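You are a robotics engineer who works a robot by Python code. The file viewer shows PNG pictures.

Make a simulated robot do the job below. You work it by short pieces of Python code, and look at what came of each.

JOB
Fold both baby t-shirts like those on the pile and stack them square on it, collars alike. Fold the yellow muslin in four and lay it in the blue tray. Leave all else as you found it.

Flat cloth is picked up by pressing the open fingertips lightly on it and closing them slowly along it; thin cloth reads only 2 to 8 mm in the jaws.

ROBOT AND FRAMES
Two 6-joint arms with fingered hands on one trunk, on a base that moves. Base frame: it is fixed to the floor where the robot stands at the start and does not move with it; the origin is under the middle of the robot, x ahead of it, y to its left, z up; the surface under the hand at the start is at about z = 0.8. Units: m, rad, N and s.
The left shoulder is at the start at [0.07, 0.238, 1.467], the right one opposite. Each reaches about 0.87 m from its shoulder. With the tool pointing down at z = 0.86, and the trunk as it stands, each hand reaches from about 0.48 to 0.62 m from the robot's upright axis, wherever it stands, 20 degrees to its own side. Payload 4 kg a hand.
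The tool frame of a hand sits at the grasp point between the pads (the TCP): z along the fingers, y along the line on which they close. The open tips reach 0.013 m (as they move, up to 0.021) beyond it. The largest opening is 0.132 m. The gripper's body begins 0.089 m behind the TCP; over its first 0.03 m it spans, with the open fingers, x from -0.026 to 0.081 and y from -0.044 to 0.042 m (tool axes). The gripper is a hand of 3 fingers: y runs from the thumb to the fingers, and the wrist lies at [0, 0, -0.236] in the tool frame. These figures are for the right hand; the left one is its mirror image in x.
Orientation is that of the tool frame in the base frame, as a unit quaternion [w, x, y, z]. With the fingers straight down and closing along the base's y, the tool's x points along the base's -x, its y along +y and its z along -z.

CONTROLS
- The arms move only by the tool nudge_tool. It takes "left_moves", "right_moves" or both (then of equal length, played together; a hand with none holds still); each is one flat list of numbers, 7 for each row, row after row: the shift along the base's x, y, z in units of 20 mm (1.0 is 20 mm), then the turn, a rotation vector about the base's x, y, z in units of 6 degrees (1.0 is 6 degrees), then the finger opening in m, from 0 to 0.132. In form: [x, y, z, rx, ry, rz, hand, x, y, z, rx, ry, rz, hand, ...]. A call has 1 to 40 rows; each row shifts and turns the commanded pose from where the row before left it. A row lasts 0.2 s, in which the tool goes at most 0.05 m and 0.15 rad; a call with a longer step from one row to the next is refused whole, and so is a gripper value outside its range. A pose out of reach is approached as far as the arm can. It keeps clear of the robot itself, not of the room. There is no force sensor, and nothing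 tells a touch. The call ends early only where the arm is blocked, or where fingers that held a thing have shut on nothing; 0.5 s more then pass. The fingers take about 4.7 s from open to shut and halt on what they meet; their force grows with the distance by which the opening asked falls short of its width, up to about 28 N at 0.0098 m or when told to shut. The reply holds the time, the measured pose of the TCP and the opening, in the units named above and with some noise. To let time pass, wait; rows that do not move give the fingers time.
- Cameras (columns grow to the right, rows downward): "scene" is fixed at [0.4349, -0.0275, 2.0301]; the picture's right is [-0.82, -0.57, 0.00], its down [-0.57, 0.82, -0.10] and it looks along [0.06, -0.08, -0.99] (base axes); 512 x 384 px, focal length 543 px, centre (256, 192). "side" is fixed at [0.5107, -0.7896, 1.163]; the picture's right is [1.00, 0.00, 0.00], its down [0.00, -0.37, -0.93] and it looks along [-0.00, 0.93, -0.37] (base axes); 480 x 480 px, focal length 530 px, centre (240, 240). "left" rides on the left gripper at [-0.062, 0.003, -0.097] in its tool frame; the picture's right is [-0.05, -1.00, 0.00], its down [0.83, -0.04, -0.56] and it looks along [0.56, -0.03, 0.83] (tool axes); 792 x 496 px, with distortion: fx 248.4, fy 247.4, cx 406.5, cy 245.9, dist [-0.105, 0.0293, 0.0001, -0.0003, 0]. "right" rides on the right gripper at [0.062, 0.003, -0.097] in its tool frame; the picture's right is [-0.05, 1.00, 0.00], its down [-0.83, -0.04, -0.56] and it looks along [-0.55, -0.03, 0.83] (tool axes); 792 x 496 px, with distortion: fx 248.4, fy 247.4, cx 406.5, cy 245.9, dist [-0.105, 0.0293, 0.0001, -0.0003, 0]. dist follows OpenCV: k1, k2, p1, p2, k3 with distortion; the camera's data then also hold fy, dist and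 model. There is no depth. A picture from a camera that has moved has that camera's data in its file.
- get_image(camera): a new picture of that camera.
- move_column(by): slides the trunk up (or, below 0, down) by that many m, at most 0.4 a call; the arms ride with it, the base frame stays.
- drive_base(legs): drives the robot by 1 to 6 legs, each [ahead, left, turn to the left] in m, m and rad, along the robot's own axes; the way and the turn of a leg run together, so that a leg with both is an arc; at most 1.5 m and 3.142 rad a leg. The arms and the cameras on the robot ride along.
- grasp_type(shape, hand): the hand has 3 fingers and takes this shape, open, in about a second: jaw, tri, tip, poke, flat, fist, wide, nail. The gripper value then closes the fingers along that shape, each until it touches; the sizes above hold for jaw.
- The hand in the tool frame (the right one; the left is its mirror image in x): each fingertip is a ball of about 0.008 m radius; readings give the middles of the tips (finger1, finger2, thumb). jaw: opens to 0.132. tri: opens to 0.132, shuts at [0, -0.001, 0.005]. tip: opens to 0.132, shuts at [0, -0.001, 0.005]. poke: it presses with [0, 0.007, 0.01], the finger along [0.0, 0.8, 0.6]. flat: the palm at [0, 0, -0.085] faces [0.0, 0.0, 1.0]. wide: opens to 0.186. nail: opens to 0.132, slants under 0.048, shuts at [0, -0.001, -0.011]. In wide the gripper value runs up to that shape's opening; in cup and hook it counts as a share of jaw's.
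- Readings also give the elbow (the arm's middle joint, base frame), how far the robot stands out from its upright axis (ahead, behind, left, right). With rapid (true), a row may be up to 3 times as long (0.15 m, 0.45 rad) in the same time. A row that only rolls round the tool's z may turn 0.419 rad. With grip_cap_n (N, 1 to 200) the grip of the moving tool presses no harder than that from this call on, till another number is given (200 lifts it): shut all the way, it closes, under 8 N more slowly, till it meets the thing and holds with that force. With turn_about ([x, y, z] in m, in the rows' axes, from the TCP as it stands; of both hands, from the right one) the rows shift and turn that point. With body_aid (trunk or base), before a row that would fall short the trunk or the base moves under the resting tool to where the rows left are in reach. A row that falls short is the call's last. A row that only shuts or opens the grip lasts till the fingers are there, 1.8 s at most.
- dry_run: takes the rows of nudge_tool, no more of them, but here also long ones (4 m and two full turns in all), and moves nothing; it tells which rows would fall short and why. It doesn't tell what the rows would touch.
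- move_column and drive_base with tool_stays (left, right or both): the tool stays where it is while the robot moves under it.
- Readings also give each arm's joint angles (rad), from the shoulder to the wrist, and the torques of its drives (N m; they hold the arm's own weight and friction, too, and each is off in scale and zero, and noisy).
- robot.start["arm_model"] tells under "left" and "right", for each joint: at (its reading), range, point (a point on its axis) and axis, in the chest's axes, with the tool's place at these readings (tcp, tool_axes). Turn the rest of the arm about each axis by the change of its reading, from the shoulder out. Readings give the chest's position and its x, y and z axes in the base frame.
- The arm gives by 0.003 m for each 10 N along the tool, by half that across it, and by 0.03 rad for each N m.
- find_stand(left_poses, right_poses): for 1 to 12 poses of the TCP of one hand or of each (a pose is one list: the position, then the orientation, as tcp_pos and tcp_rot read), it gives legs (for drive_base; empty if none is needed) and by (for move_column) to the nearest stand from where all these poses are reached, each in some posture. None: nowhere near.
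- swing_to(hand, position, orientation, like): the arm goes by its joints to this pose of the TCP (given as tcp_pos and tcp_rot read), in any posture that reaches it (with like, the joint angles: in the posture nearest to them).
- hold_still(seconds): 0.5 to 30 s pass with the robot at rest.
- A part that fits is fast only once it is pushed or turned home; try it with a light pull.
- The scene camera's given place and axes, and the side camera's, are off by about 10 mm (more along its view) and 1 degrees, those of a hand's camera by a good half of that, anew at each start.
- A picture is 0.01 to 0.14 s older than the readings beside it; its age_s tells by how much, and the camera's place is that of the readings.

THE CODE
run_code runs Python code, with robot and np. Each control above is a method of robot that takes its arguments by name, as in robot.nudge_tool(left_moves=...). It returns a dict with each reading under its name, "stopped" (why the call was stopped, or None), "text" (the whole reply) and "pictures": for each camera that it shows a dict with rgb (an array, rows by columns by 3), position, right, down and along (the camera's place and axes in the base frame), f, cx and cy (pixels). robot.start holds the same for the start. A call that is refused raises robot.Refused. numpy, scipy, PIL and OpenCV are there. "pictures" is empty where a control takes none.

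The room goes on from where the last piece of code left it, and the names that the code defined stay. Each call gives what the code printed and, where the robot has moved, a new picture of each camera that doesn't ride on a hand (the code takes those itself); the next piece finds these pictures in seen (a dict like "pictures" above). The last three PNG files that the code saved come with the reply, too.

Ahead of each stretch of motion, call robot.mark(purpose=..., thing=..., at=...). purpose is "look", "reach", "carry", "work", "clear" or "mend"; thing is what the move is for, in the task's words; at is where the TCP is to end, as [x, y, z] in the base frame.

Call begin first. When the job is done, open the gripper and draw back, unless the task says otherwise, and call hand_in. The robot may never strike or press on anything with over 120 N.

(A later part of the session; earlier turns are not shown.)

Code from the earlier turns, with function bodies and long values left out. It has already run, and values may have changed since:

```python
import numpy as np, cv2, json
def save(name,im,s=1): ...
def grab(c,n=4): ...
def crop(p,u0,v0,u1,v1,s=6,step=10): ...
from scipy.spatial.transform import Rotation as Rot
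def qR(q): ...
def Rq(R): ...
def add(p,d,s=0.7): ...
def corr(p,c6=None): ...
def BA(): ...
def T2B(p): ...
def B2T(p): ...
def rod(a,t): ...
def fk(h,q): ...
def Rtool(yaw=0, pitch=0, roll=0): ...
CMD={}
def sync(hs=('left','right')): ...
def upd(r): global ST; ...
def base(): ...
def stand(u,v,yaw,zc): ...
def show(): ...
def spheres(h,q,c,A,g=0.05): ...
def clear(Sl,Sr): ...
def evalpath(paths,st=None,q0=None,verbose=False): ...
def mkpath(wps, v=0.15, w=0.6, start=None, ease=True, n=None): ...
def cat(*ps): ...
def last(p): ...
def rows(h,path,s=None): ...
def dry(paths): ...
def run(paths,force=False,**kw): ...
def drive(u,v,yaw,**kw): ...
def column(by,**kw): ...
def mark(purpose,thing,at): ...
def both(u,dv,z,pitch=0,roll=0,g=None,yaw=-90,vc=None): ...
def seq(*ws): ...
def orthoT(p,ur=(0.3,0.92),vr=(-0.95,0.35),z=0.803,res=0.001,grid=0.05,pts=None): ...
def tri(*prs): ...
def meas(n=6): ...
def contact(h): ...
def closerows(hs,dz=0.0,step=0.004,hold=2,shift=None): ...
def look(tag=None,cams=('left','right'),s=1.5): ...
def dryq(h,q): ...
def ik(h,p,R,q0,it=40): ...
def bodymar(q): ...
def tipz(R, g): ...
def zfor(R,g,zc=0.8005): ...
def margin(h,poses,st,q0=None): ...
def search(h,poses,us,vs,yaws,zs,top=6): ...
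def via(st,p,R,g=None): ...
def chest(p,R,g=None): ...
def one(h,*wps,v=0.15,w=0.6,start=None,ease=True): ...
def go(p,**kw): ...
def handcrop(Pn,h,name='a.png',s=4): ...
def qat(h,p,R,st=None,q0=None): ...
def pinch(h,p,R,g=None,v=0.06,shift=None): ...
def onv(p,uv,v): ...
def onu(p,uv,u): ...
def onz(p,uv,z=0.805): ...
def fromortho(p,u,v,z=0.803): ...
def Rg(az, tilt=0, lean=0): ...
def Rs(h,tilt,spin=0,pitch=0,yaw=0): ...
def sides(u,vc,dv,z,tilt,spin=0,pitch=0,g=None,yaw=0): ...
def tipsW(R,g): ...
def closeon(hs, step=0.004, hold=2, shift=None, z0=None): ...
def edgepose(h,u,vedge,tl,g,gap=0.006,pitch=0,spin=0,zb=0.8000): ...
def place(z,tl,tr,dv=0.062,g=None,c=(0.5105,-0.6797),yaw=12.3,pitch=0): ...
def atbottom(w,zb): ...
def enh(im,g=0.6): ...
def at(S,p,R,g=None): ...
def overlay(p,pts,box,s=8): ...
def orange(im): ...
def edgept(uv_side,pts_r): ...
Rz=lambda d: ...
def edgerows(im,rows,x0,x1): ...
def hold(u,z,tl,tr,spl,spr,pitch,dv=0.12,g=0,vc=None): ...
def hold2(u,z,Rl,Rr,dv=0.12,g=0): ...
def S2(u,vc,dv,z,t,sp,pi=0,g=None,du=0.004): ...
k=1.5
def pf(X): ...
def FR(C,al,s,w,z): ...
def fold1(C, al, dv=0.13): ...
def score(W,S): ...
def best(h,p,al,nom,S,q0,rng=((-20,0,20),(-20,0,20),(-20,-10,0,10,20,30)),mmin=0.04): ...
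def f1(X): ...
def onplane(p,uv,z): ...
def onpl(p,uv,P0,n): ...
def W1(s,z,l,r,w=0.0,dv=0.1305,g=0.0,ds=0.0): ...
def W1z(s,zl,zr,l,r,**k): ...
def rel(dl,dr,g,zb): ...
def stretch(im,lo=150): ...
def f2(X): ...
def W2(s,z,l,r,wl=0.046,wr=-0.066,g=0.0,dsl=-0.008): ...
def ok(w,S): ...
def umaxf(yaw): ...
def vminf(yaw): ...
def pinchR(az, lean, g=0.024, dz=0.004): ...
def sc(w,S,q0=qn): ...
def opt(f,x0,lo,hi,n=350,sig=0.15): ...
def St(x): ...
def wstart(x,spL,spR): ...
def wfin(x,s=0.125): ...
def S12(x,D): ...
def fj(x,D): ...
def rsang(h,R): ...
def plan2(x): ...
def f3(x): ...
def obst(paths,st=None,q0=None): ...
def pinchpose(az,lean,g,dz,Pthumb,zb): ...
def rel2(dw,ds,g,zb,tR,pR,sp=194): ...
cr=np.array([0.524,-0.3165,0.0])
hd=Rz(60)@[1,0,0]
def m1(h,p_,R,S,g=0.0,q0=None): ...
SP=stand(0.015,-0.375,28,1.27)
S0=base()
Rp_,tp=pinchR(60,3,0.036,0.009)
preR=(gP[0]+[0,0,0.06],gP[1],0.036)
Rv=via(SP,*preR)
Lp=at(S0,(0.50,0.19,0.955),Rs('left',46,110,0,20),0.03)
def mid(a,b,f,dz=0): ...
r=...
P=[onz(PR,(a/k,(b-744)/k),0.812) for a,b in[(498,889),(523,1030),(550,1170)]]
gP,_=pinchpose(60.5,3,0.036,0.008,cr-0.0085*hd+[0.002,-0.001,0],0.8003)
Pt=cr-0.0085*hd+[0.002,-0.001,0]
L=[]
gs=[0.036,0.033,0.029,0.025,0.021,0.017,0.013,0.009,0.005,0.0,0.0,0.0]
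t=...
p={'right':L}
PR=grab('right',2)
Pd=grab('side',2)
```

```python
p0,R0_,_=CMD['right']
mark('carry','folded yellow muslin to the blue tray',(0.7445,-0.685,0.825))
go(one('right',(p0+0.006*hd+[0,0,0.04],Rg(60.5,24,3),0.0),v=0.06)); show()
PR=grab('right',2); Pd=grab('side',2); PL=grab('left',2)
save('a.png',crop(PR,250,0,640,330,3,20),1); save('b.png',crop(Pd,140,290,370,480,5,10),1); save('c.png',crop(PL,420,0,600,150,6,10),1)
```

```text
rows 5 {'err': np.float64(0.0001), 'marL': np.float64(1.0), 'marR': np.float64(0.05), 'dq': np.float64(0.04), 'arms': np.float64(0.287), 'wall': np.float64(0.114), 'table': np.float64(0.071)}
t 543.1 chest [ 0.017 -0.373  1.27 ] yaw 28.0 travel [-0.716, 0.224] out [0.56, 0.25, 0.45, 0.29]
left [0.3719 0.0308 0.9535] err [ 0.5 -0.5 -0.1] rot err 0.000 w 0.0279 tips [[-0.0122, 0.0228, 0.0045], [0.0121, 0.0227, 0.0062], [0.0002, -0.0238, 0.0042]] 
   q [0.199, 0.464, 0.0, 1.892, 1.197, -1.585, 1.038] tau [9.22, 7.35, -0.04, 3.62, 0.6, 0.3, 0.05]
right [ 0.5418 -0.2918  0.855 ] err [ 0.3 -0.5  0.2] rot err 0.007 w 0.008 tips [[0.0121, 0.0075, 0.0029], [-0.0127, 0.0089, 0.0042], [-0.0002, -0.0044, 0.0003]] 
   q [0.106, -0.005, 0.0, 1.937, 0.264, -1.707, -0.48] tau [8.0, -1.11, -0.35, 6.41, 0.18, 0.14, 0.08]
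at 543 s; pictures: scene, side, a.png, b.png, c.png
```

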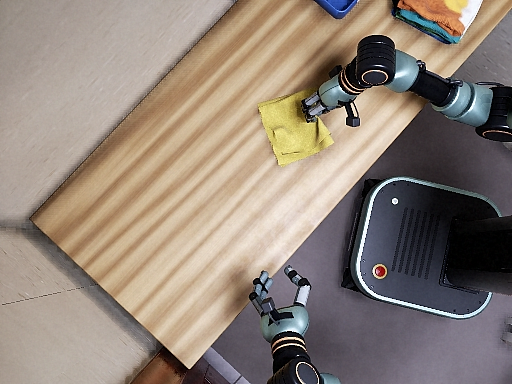

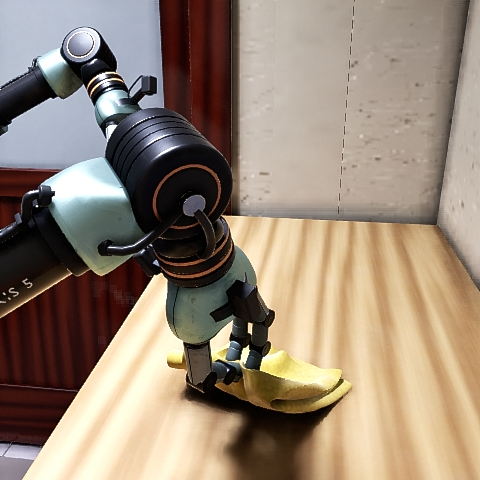

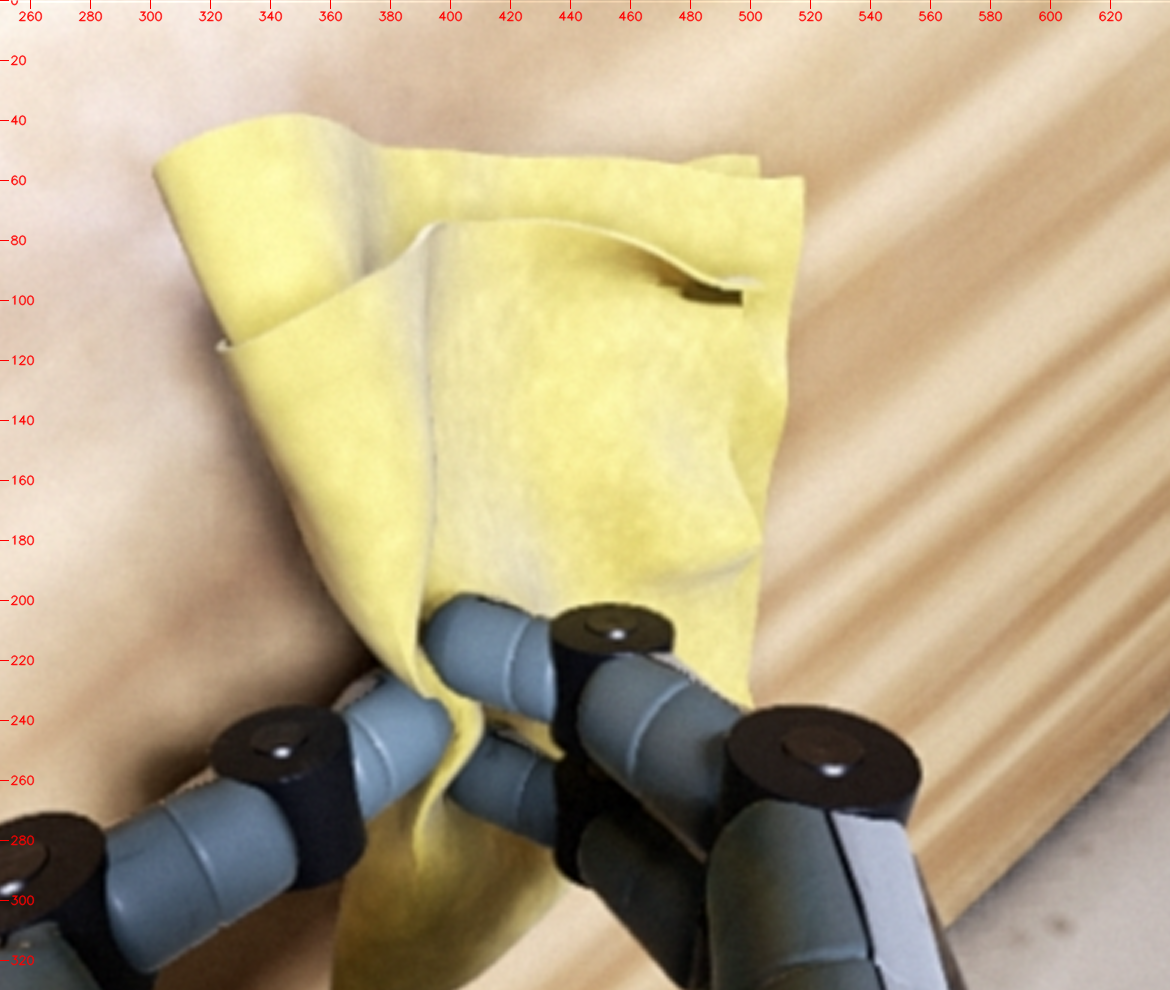

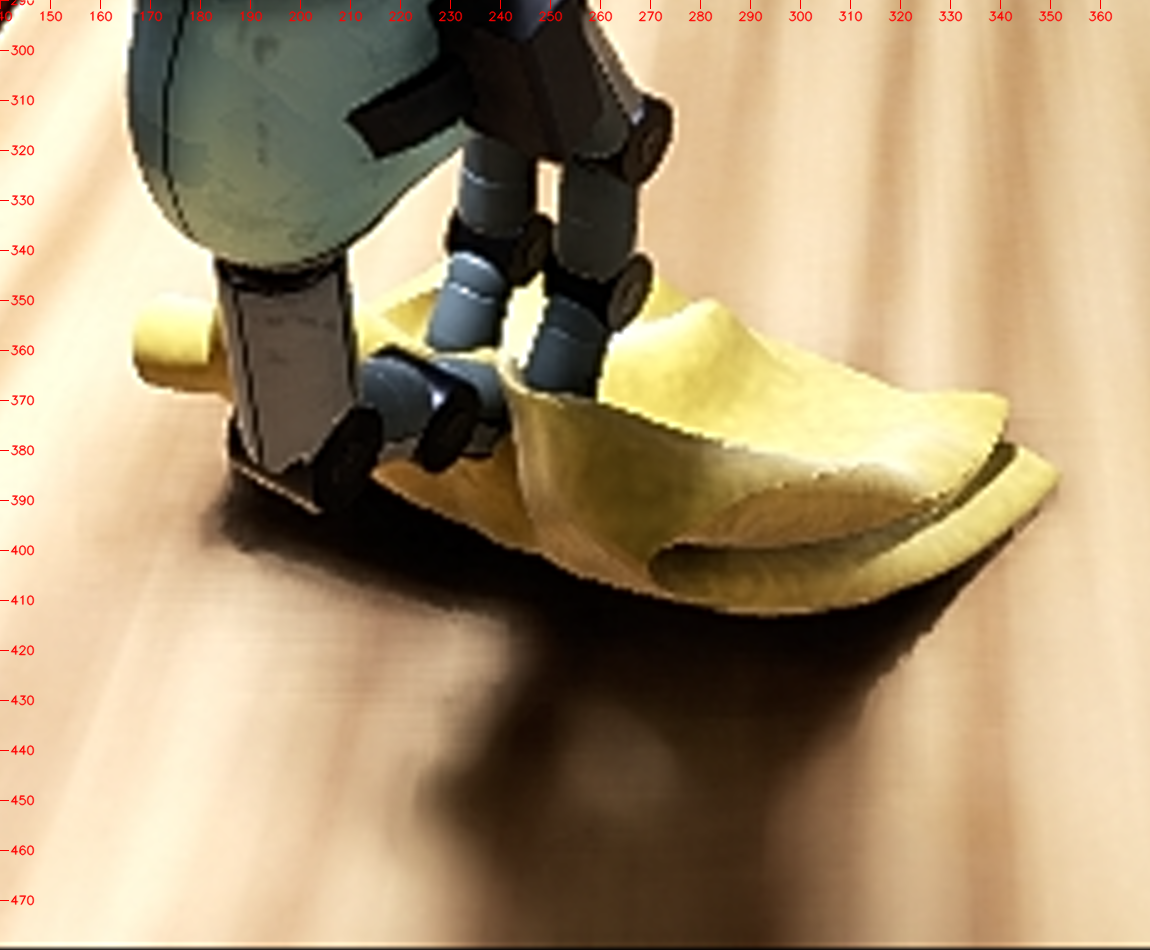

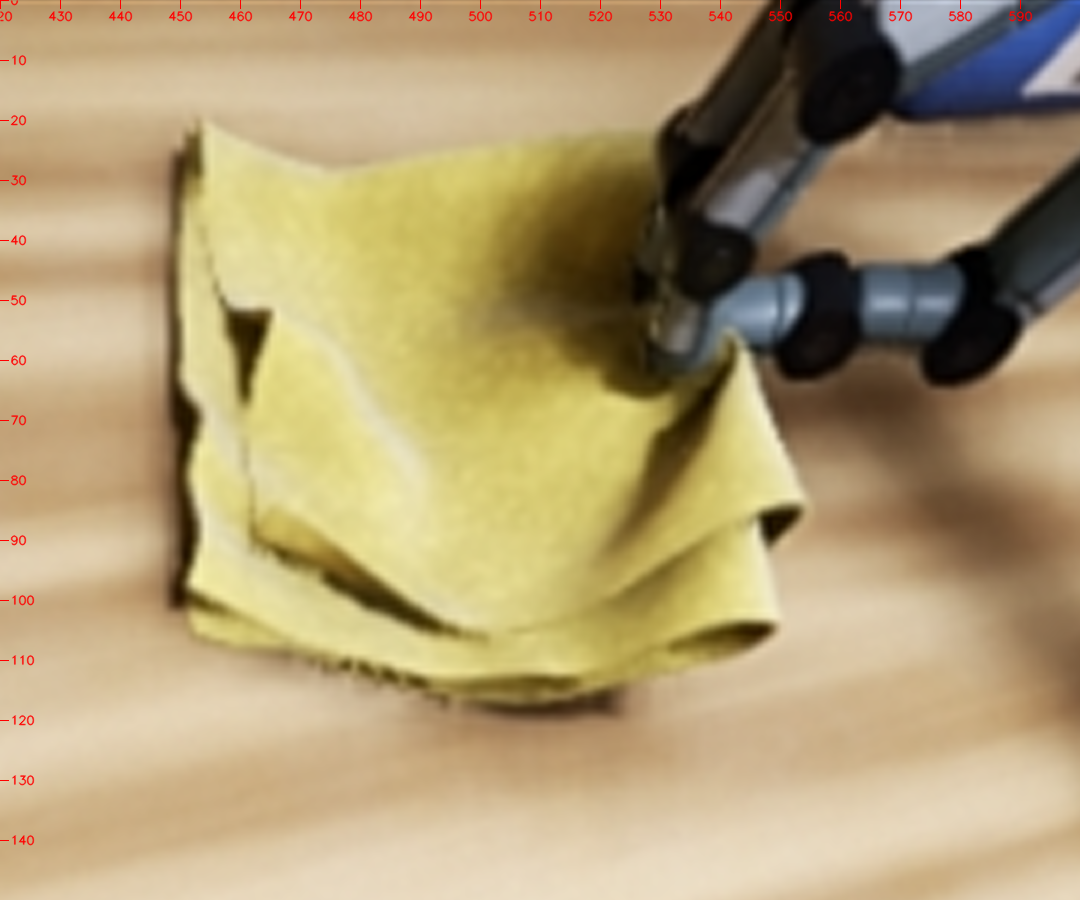

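```python
STR=stand(0.09,-0.52,5,1.27)
arr=(np.array([0.7445,-0.585,1.015]),Rg(90,36,3),0.0)
Rv=via(STR,*arr); print(Rv[0],m1('right',arr[0],arr[1],STR))
p0=CMD['right'][0]
p=one('right',(p0+0.018*hd+[0.004,0,0.05],Rg(64,32,3),0.0),(p0+[0.045,0.04,0.115],Rg(84,36,3),0.0),Rv,v=0.10,w=0.45)
r=evalpath(p)[0]; print(r,obst(p)); t=dry(p); print(t)
if t.startswith('every'):
    go(p); show()
    PR=grab('right',1); Pd=grab('side',1); PL=grab('left',1); look()
```

```text
[ 0.64112297 -0.17873554  1.01398636] (0.09, 0.063, [0.93, 0.05, 0.0, 1.06, 0.71, -1.92, -1.23])
{'err': np.float64(0.0001), 'marL': np.float64(1.0), 'marR': np.float64(0.08), 'dq': np.float64(0.16), 'arms': np.float64(0.291), 'wall': np.float64(0.108), 'table': np.float64(0.096)} {'pile': 0.087, 'tray': 0.196}
every row is in reach
right fingertips at the last pose, as now bent (base frame): [[0.602, -0.248, 1.016], [0.625, -0.24, 1.015], [0.617, -0.256, 1.01]]
rows 14 {'err': np.float64(0.0001), 'marL': np.float64(1.0), 'marR': np.float64(0.08), 'dq': np.float64(0.16), 'arms': np.float64(0.291), 'wall': np.float64(0.108), 'table': np.float64(0.096)}
t 546.3 chest [ 0.018 -0.373  1.27 ] yaw 28.0 travel [-0.716, 0.224] out [0.69, 0.25, 0.45, 0.32]
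left [0.372  0.0307 0.9535] err [ 0.5 -0.6 -0.1] rot err 0.000 w 0.0279 tips [[-0.0122, 0.0228, 0.0045], [0.0121, 0.0227, 0.0062], [0.0002, -0.0238, 0.0042]] 
   q [0.197, 0.468, 0.0, 1.897, 1.199, -1.583, 1.04] tau [8.51, 8.86, -0.04, 3.94, 0.71, 0.31, 0.05]
right [ 0.6409 -0.1786  1.0132] err [-0.2  0.1 -0.8] rot err 0.003 w 0.0078 tips [[0.0121, 0.0075, 0.0029], [-0.0116, 0.0087, 0.0045], [-0.0002, -0.0044, 0.0003]] 
   q [0.913, 0.047, 0.0, 1.101, 0.71, -1.927, -1.218] tau [18.06, 0.43, -0.36, 6.1, 0.58, 0.09, 0.13]
at 549 s; pictures: scene, side, a.png
```

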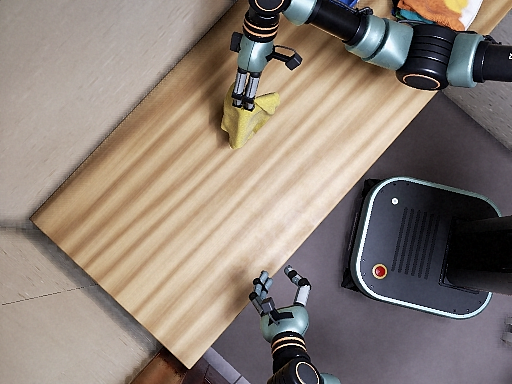

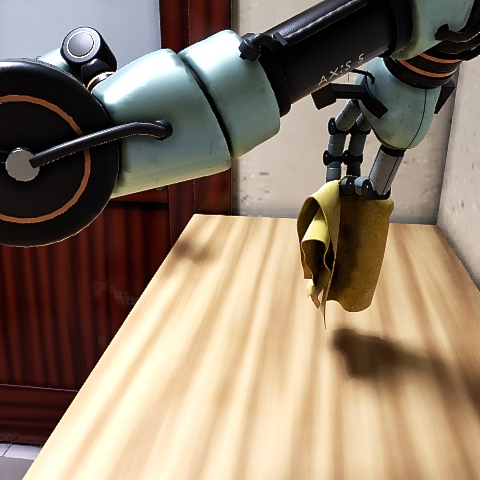

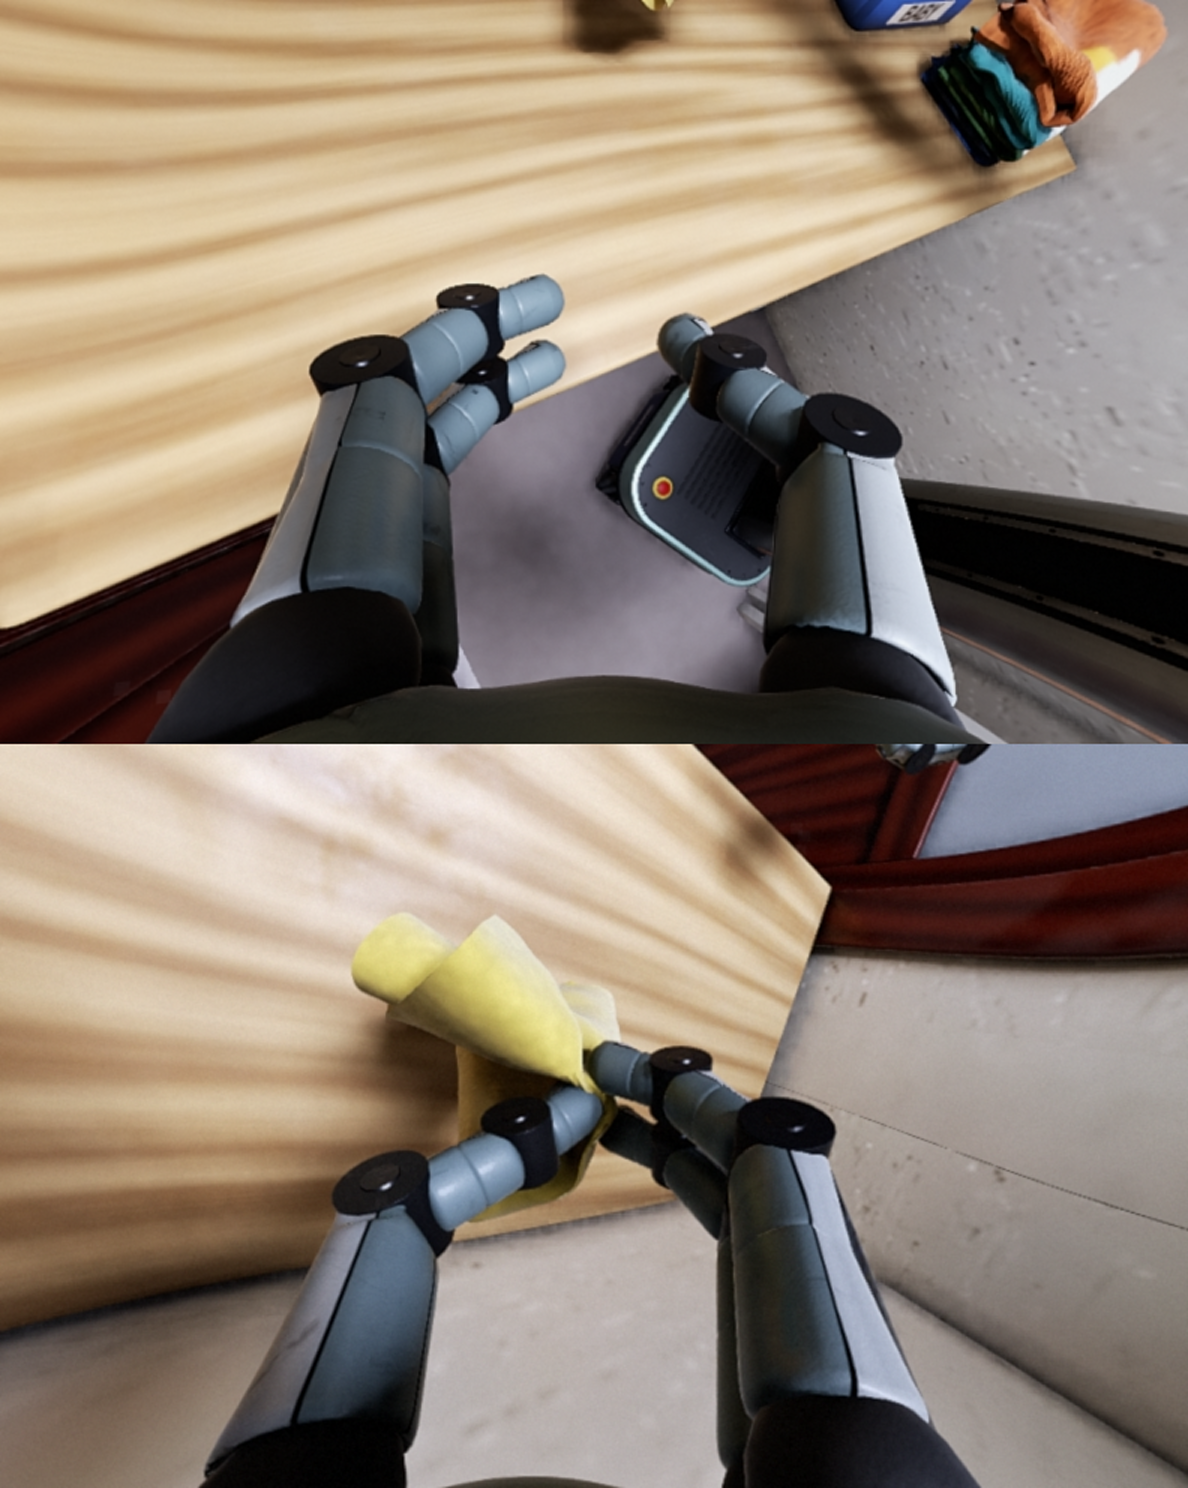

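```python
Pd=grab('side',4); Ps=grab('scene',4); PR=grab('right',2)
save('a.png',crop(Pd,280,150,410,345,5,10),1); save('b.png',crop(Ps,205,70,295,160,10,10),1); save('c.png',crop(PR,220,90,460,330,4,20),1)
```

```text
at 549 s; pictures: a.png, b.png, c.png
```

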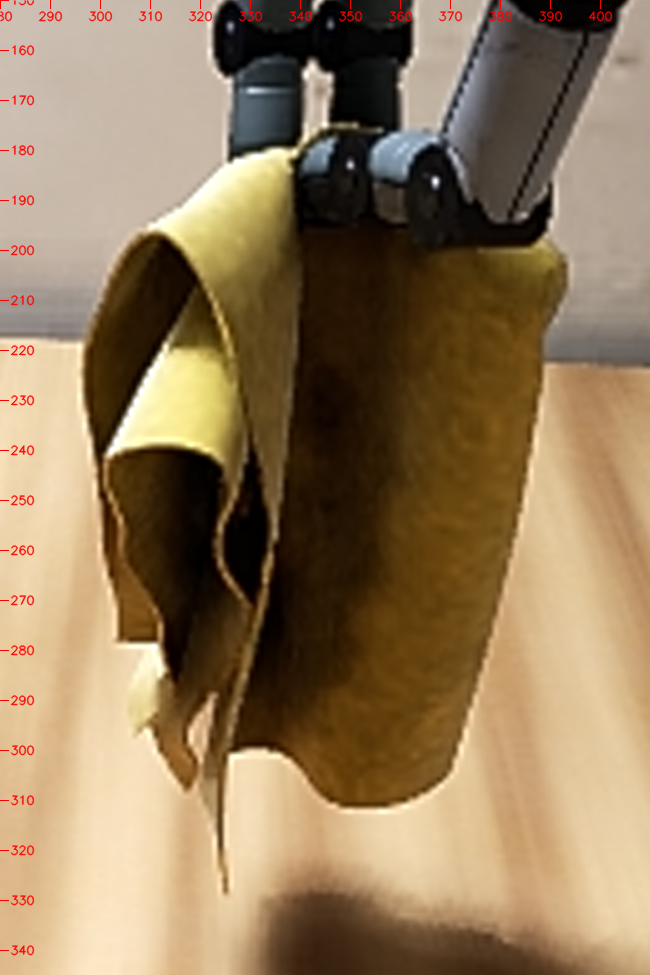

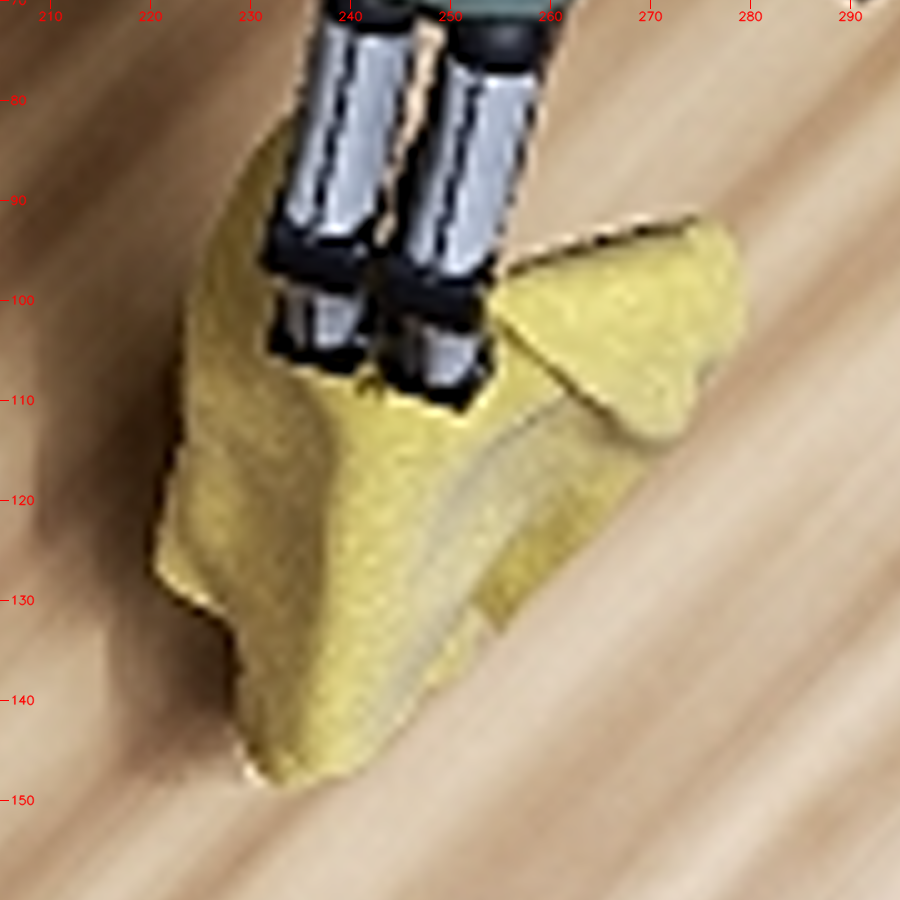

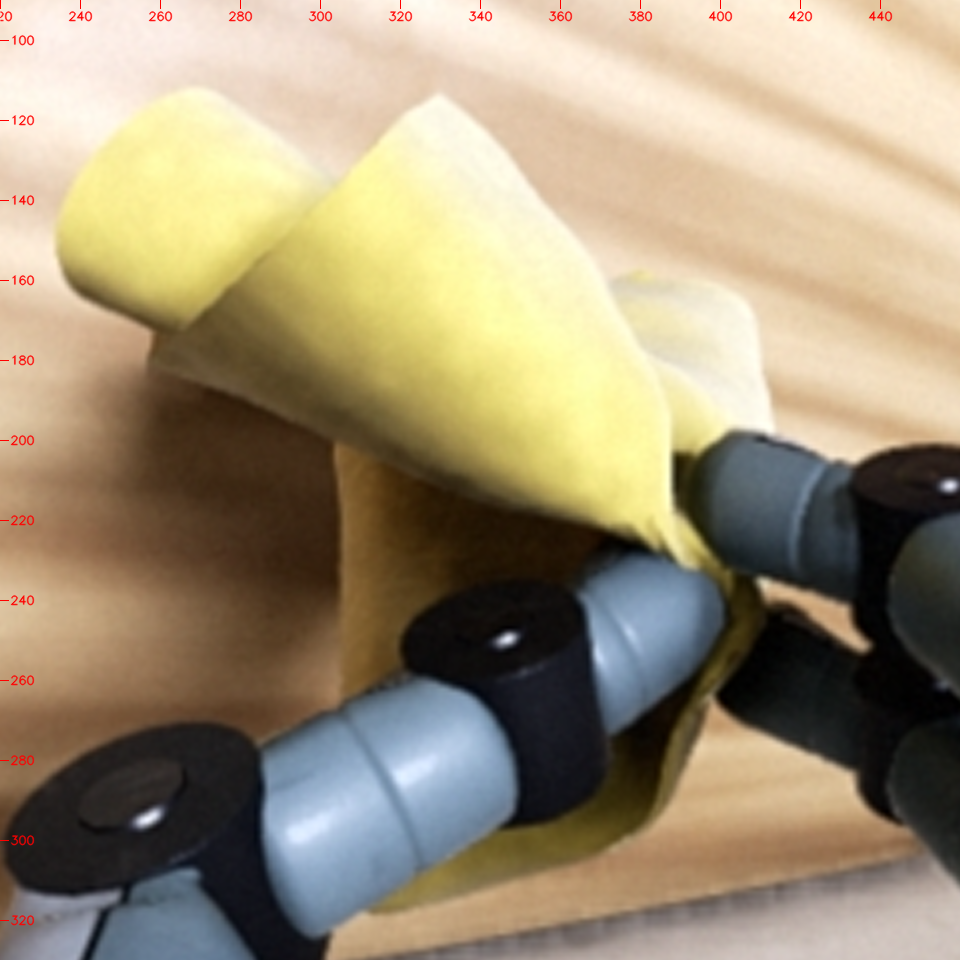

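```python
print('low corner',tri((Pd,(325,329)),(PL,(655/k,8/k))))
for S in [(0.107,-0.30,0),(0.107,-0.24,0),(0.09,-0.33,6),(0.078,-0.36,10),(0.078,-0.30,10)]:
  for zc in (1.27,1.33):
    s_=stand(*S,zc)
    print(S,zc,[m1('right',p_,Rg(90,t,l),s_)[0] for p_,t,l in [((0.7445,-0.64,1.01),-15,0),((0.7445,-0.64,1.01),-25,-8),((0.7445,-0.655,0.965),-20,0),((0.7445,-0.61,0.90),-25,0),((0.7445,-0.562,0.826),-22,0),((0.7445,-0.562,0.826),-30,3)]])
```

```text
low corner (array([ 0.6351, -0.1779,  0.8406]), array([0.0056, 0.0056]))
(0.107, -0.3, 0) 1.27 [-0.17, 0.05, 0.07, 0.22, 0.19, 0.11]
(0.107, -0.3, 0) 1.33 [0.08, 0.17, 0.21, 0.25, -0.09, -0.55]
(0.107, -0.24, 0) 1.27 [0.0, 0.08, 0.12, 0.25, 0.29, 0.22]
(0.107, -0.24, 0) 1.33 [0.12, 0.2, 0.26, 0.36, 0.05, -0.49]
(0.09, -0.33, 6) 1.27 [-0.34, -0.01, 0.02, 0.17, 0.25, 0.17]
(0.09, -0.33, 6) 1.33 [0.04, 0.12, 0.16, 0.31, 0.07, -0.52]
(0.078, -0.36, 10) 1.27 [-0.44, -0.12, -0.02, 0.15, 0.28, 0.15]
(0.078, -0.36, 10) 1.33 [0.01, 0.09, 0.13, 0.31, 0.07, -0.53]
(0.078, -0.3, 10) 1.27 [-0.31, -0.04, 0.03, 0.16, 0.34, 0.31]
(0.078, -0.3, 10) 1.33 [0.04, 0.11, 0.17, 0.33, 0.22, -0.4]
at 549 s; pictures: none, as the robot has not moved
```

```python
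r=column(0.03)
STR=stand(0.105,-0.26,0,1.30)
arr=(np.array([0.7445,-0.635,1.045]),Rg(90,-22,-5),0.0); print(m1('right',arr[0],arr[1],STR))
Rv=via(STR,*arr); print(Rv[0])
p=one('right',Rv,v=0.10,w=0.4)
r=evalpath(p)[0]; print(r,obst(p)); t=dry(p); print(t)
if t.startswith('every') and r['wall']>0.035:
    go(p); r=drive(0.105,-0.26,0); print(r['stopped']); upd(robot.hold_still(seconds=1.0)); show()
    PR=grab('right',1); Pd=grab('side',1); PL=grab('left',1); Ps=grab('scene',1); look()
```

```text
(0.02, 0.088, [0.89, 0.11, 0.0, 1.23, -0.34, -1.98, -1.79])
[ 0.75522405 -0.40465043  1.04362476]
{'err': np.float64(0.0281), 'marL': np.float64(1.0), 'marR': np.float64(0.0), 'dq': np.float64(0.09), 'arms': np.float64(0.318), 'wall': np.float64(0.099), 'table': np.float64(0.165)} {'pile': 0.213, 'tray': 0.202}
right hand would fall short: row 4, 5, 6, 7, 8, 9, 10, 11, 12, 13 (row 4: joint 5 at its end (1 is at the shoulder); short by 0.015 m and 0.052 rad; another posture of the arm reaches the last pose; with body_aid the robot looks for a place from which the rows are in reach)
right fingertips at the last pose, as now bent (base frame): [[0.689, -0.489, 1.038], [0.711, -0.48, 1.039], [0.703, -0.495, 1.047]]
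at 550 s; pictures: scene, side
```

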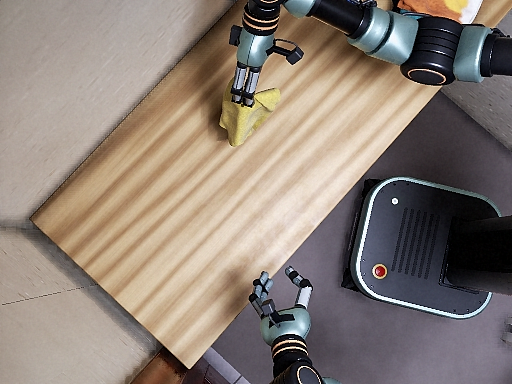

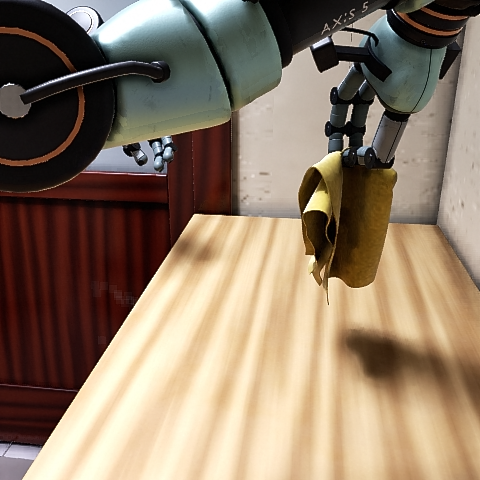

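```python
S0=base()
arr=(np.array([0.7445,-0.635,1.04]),Rg(90,-22,-9),0.0); Rv=via(STR,*arr)
pc=S0[1].T@(CMD['right'][0]-S0[0]); print(pc)
m_=at(S0,(0.645,-0.25,1.03),Rg(88,8,-16),0.0)
p=one('right',m_,Rv,v=0.10,w=0.4)
r=evalpath(p)[0]; print(r,obst(p)); t=dry(p); print(t)
if t.startswith('every') and r['wall']>0.035:
    go(p); r=drive(0.105,-0.26,0); print(r['stopped']); upd(robot.hold_still(seconds=1.0)); show()
    PR=grab('right',1); Pd=grab('side',1); PL=grab('left',1); Ps=grab('scene',1); look()
```

```text
[ 0.6426674  -0.12228947 -0.2563819 ]
{'err': np.float64(0.0), 'marL': np.float64(1.0), 'marR': np.float64(0.05), 'dq': np.float64(0.08), 'arms': np.float64(0.317), 'wall': np.float64(0.102), 'table': np.float64(0.165)} {'pile': 0.187, 'tray': 0.197}
every row is in reach
right fingertips at the last pose, as now bent (base frame): [[0.689, -0.488, 1.033], [0.711, -0.48, 1.035], [0.703, -0.495, 1.042]]
rows 15 {'err': np.float64(0.0), 'marL': np.float64(1.0), 'marR': np.float64(0.05), 'dq': np.float64(0.08), 'arms': np.float64(0.317), 'wall': np.float64(0.102), 'table': np.float64(0.165)}
None
t 559.0 chest [ 0.105 -0.261  1.301] yaw 0.4 travel [-0.747, 0.193] out [0.66, 0.25, 0.45, 0.41]
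left [ 0.6057 -0.0674  0.9836] err [ 0.  -0.1  0.1] rot err 0.000 w 0.0279 tips [[-0.0122, 0.0228, 0.0045], [0.0121, 0.0227, 0.0062], [0.0002, -0.0238, 0.0042]] 
   q [0.197, 0.466, 0.0, 1.895, 1.199, -1.583, 1.04] tau [8.84, 8.43, -0.25, 3.69, 0.65, 0.28, 0.03]
right [ 0.7422 -0.631   1.0401] err [-0.2 -0.3 -0.1] rot err 0.000 w 0.0063 tips [[0.0117, 0.0074, 0.0038], [-0.0123, 0.0081, 0.0036], [-0.0001, -0.0052, 0.0011]] 
   q [0.826, 0.117, 0.0, 1.339, -0.312, -1.967, -1.77] tau [16.68, 1.56, -0.25, 6.02, -0.29, 0.18, 0.08]
at 560 s; pictures: scene, side, a.png
```

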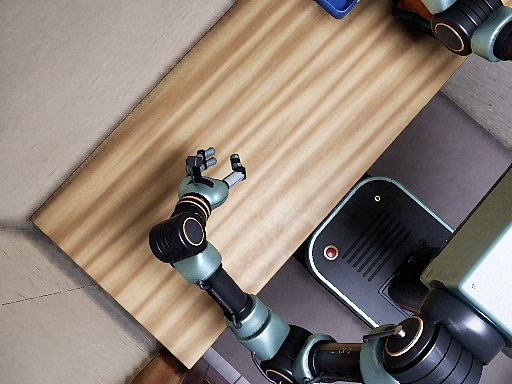

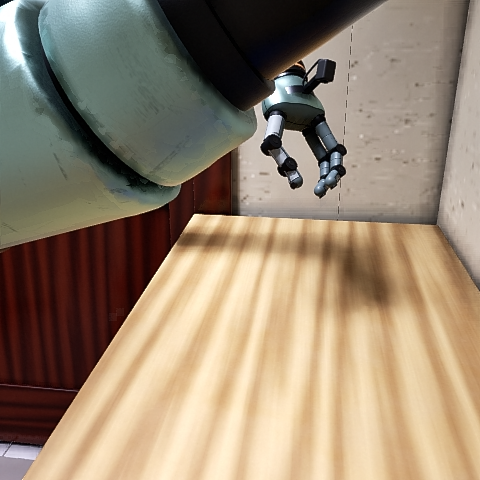

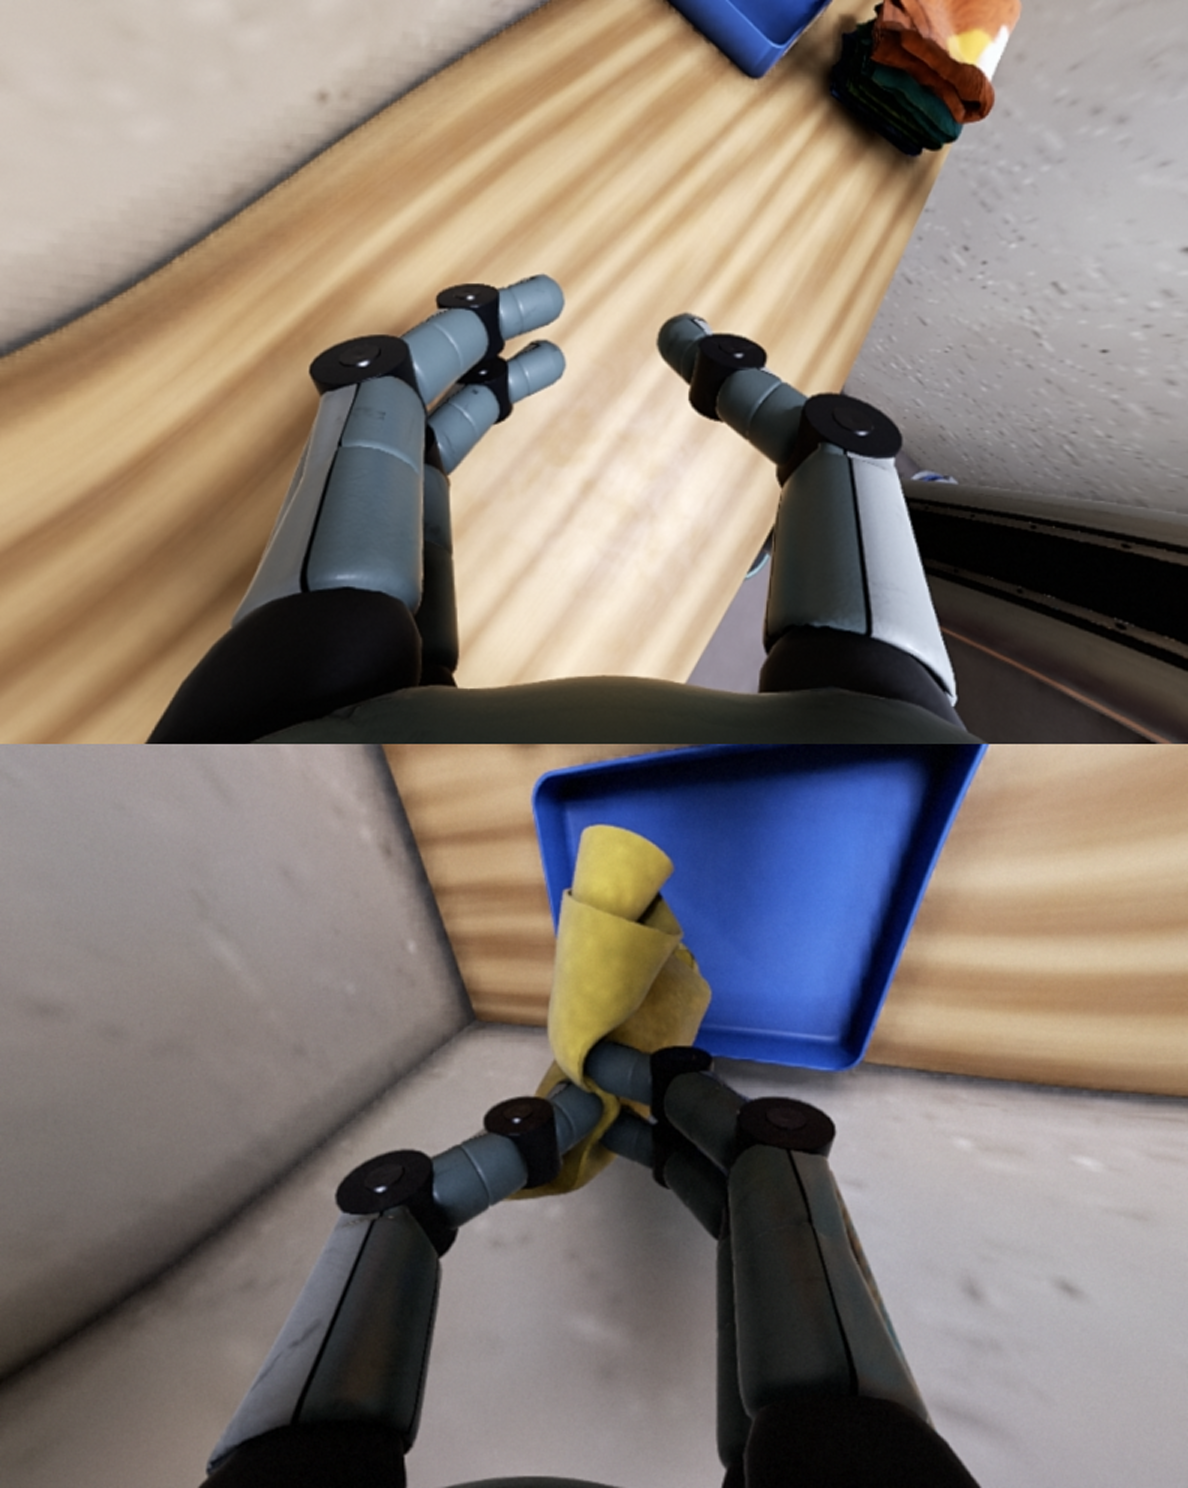

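```python
Lk=(np.array([0.64,-0.24,0.965]),Rs('left',74,90,0,14),0.03)
p=one('left',Lk,v=0.15,w=0.6); print(evalpath(p)[0])
w_=(np.array([0.7445,-0.56,0.826]),Rg(90,-24,0),0.02)
print(evalpath({'left':[Lk],'right':[w_]})[0])
mark('look','yellow muslin: see its lower end over the blue tray',Lk[0])
go(p)
PR=grab('right',2); PL=grab('left',2); look(); save('b.png',crop(PL,310,0,520,200,5,10),1); save('c.png',crop(PR,320,30,500,320,4,10),1)
```

```text
{'err': np.float64(0.0), 'marL': np.float64(0.13), 'marR': np.float64(1.0), 'dq': np.float64(0.15), 'arms': np.float64(0.286), 'wall': np.float64(0.1), 'table': np.float64(0.131)}
{'err': np.float64(0.0001), 'marL': np.float64(0.13), 'marR': np.float64(0.26), 'dq': np.float64(0.0), 'arms': np.float64(0.167), 'wall': np.float64(0.077), 'table': np.float64(0.072)}
rows 7 {'err': np.float64(0.0), 'marL': np.float64(0.13), 'marR': np.float64(1.0), 'dq': np.float64(0.15), 'arms': np.float64(0.286), 'wall': np.float64(0.1), 'table': np.float64(0.131)}
at 562 s; pictures: scene, side, a.png, b.png, c.png
```

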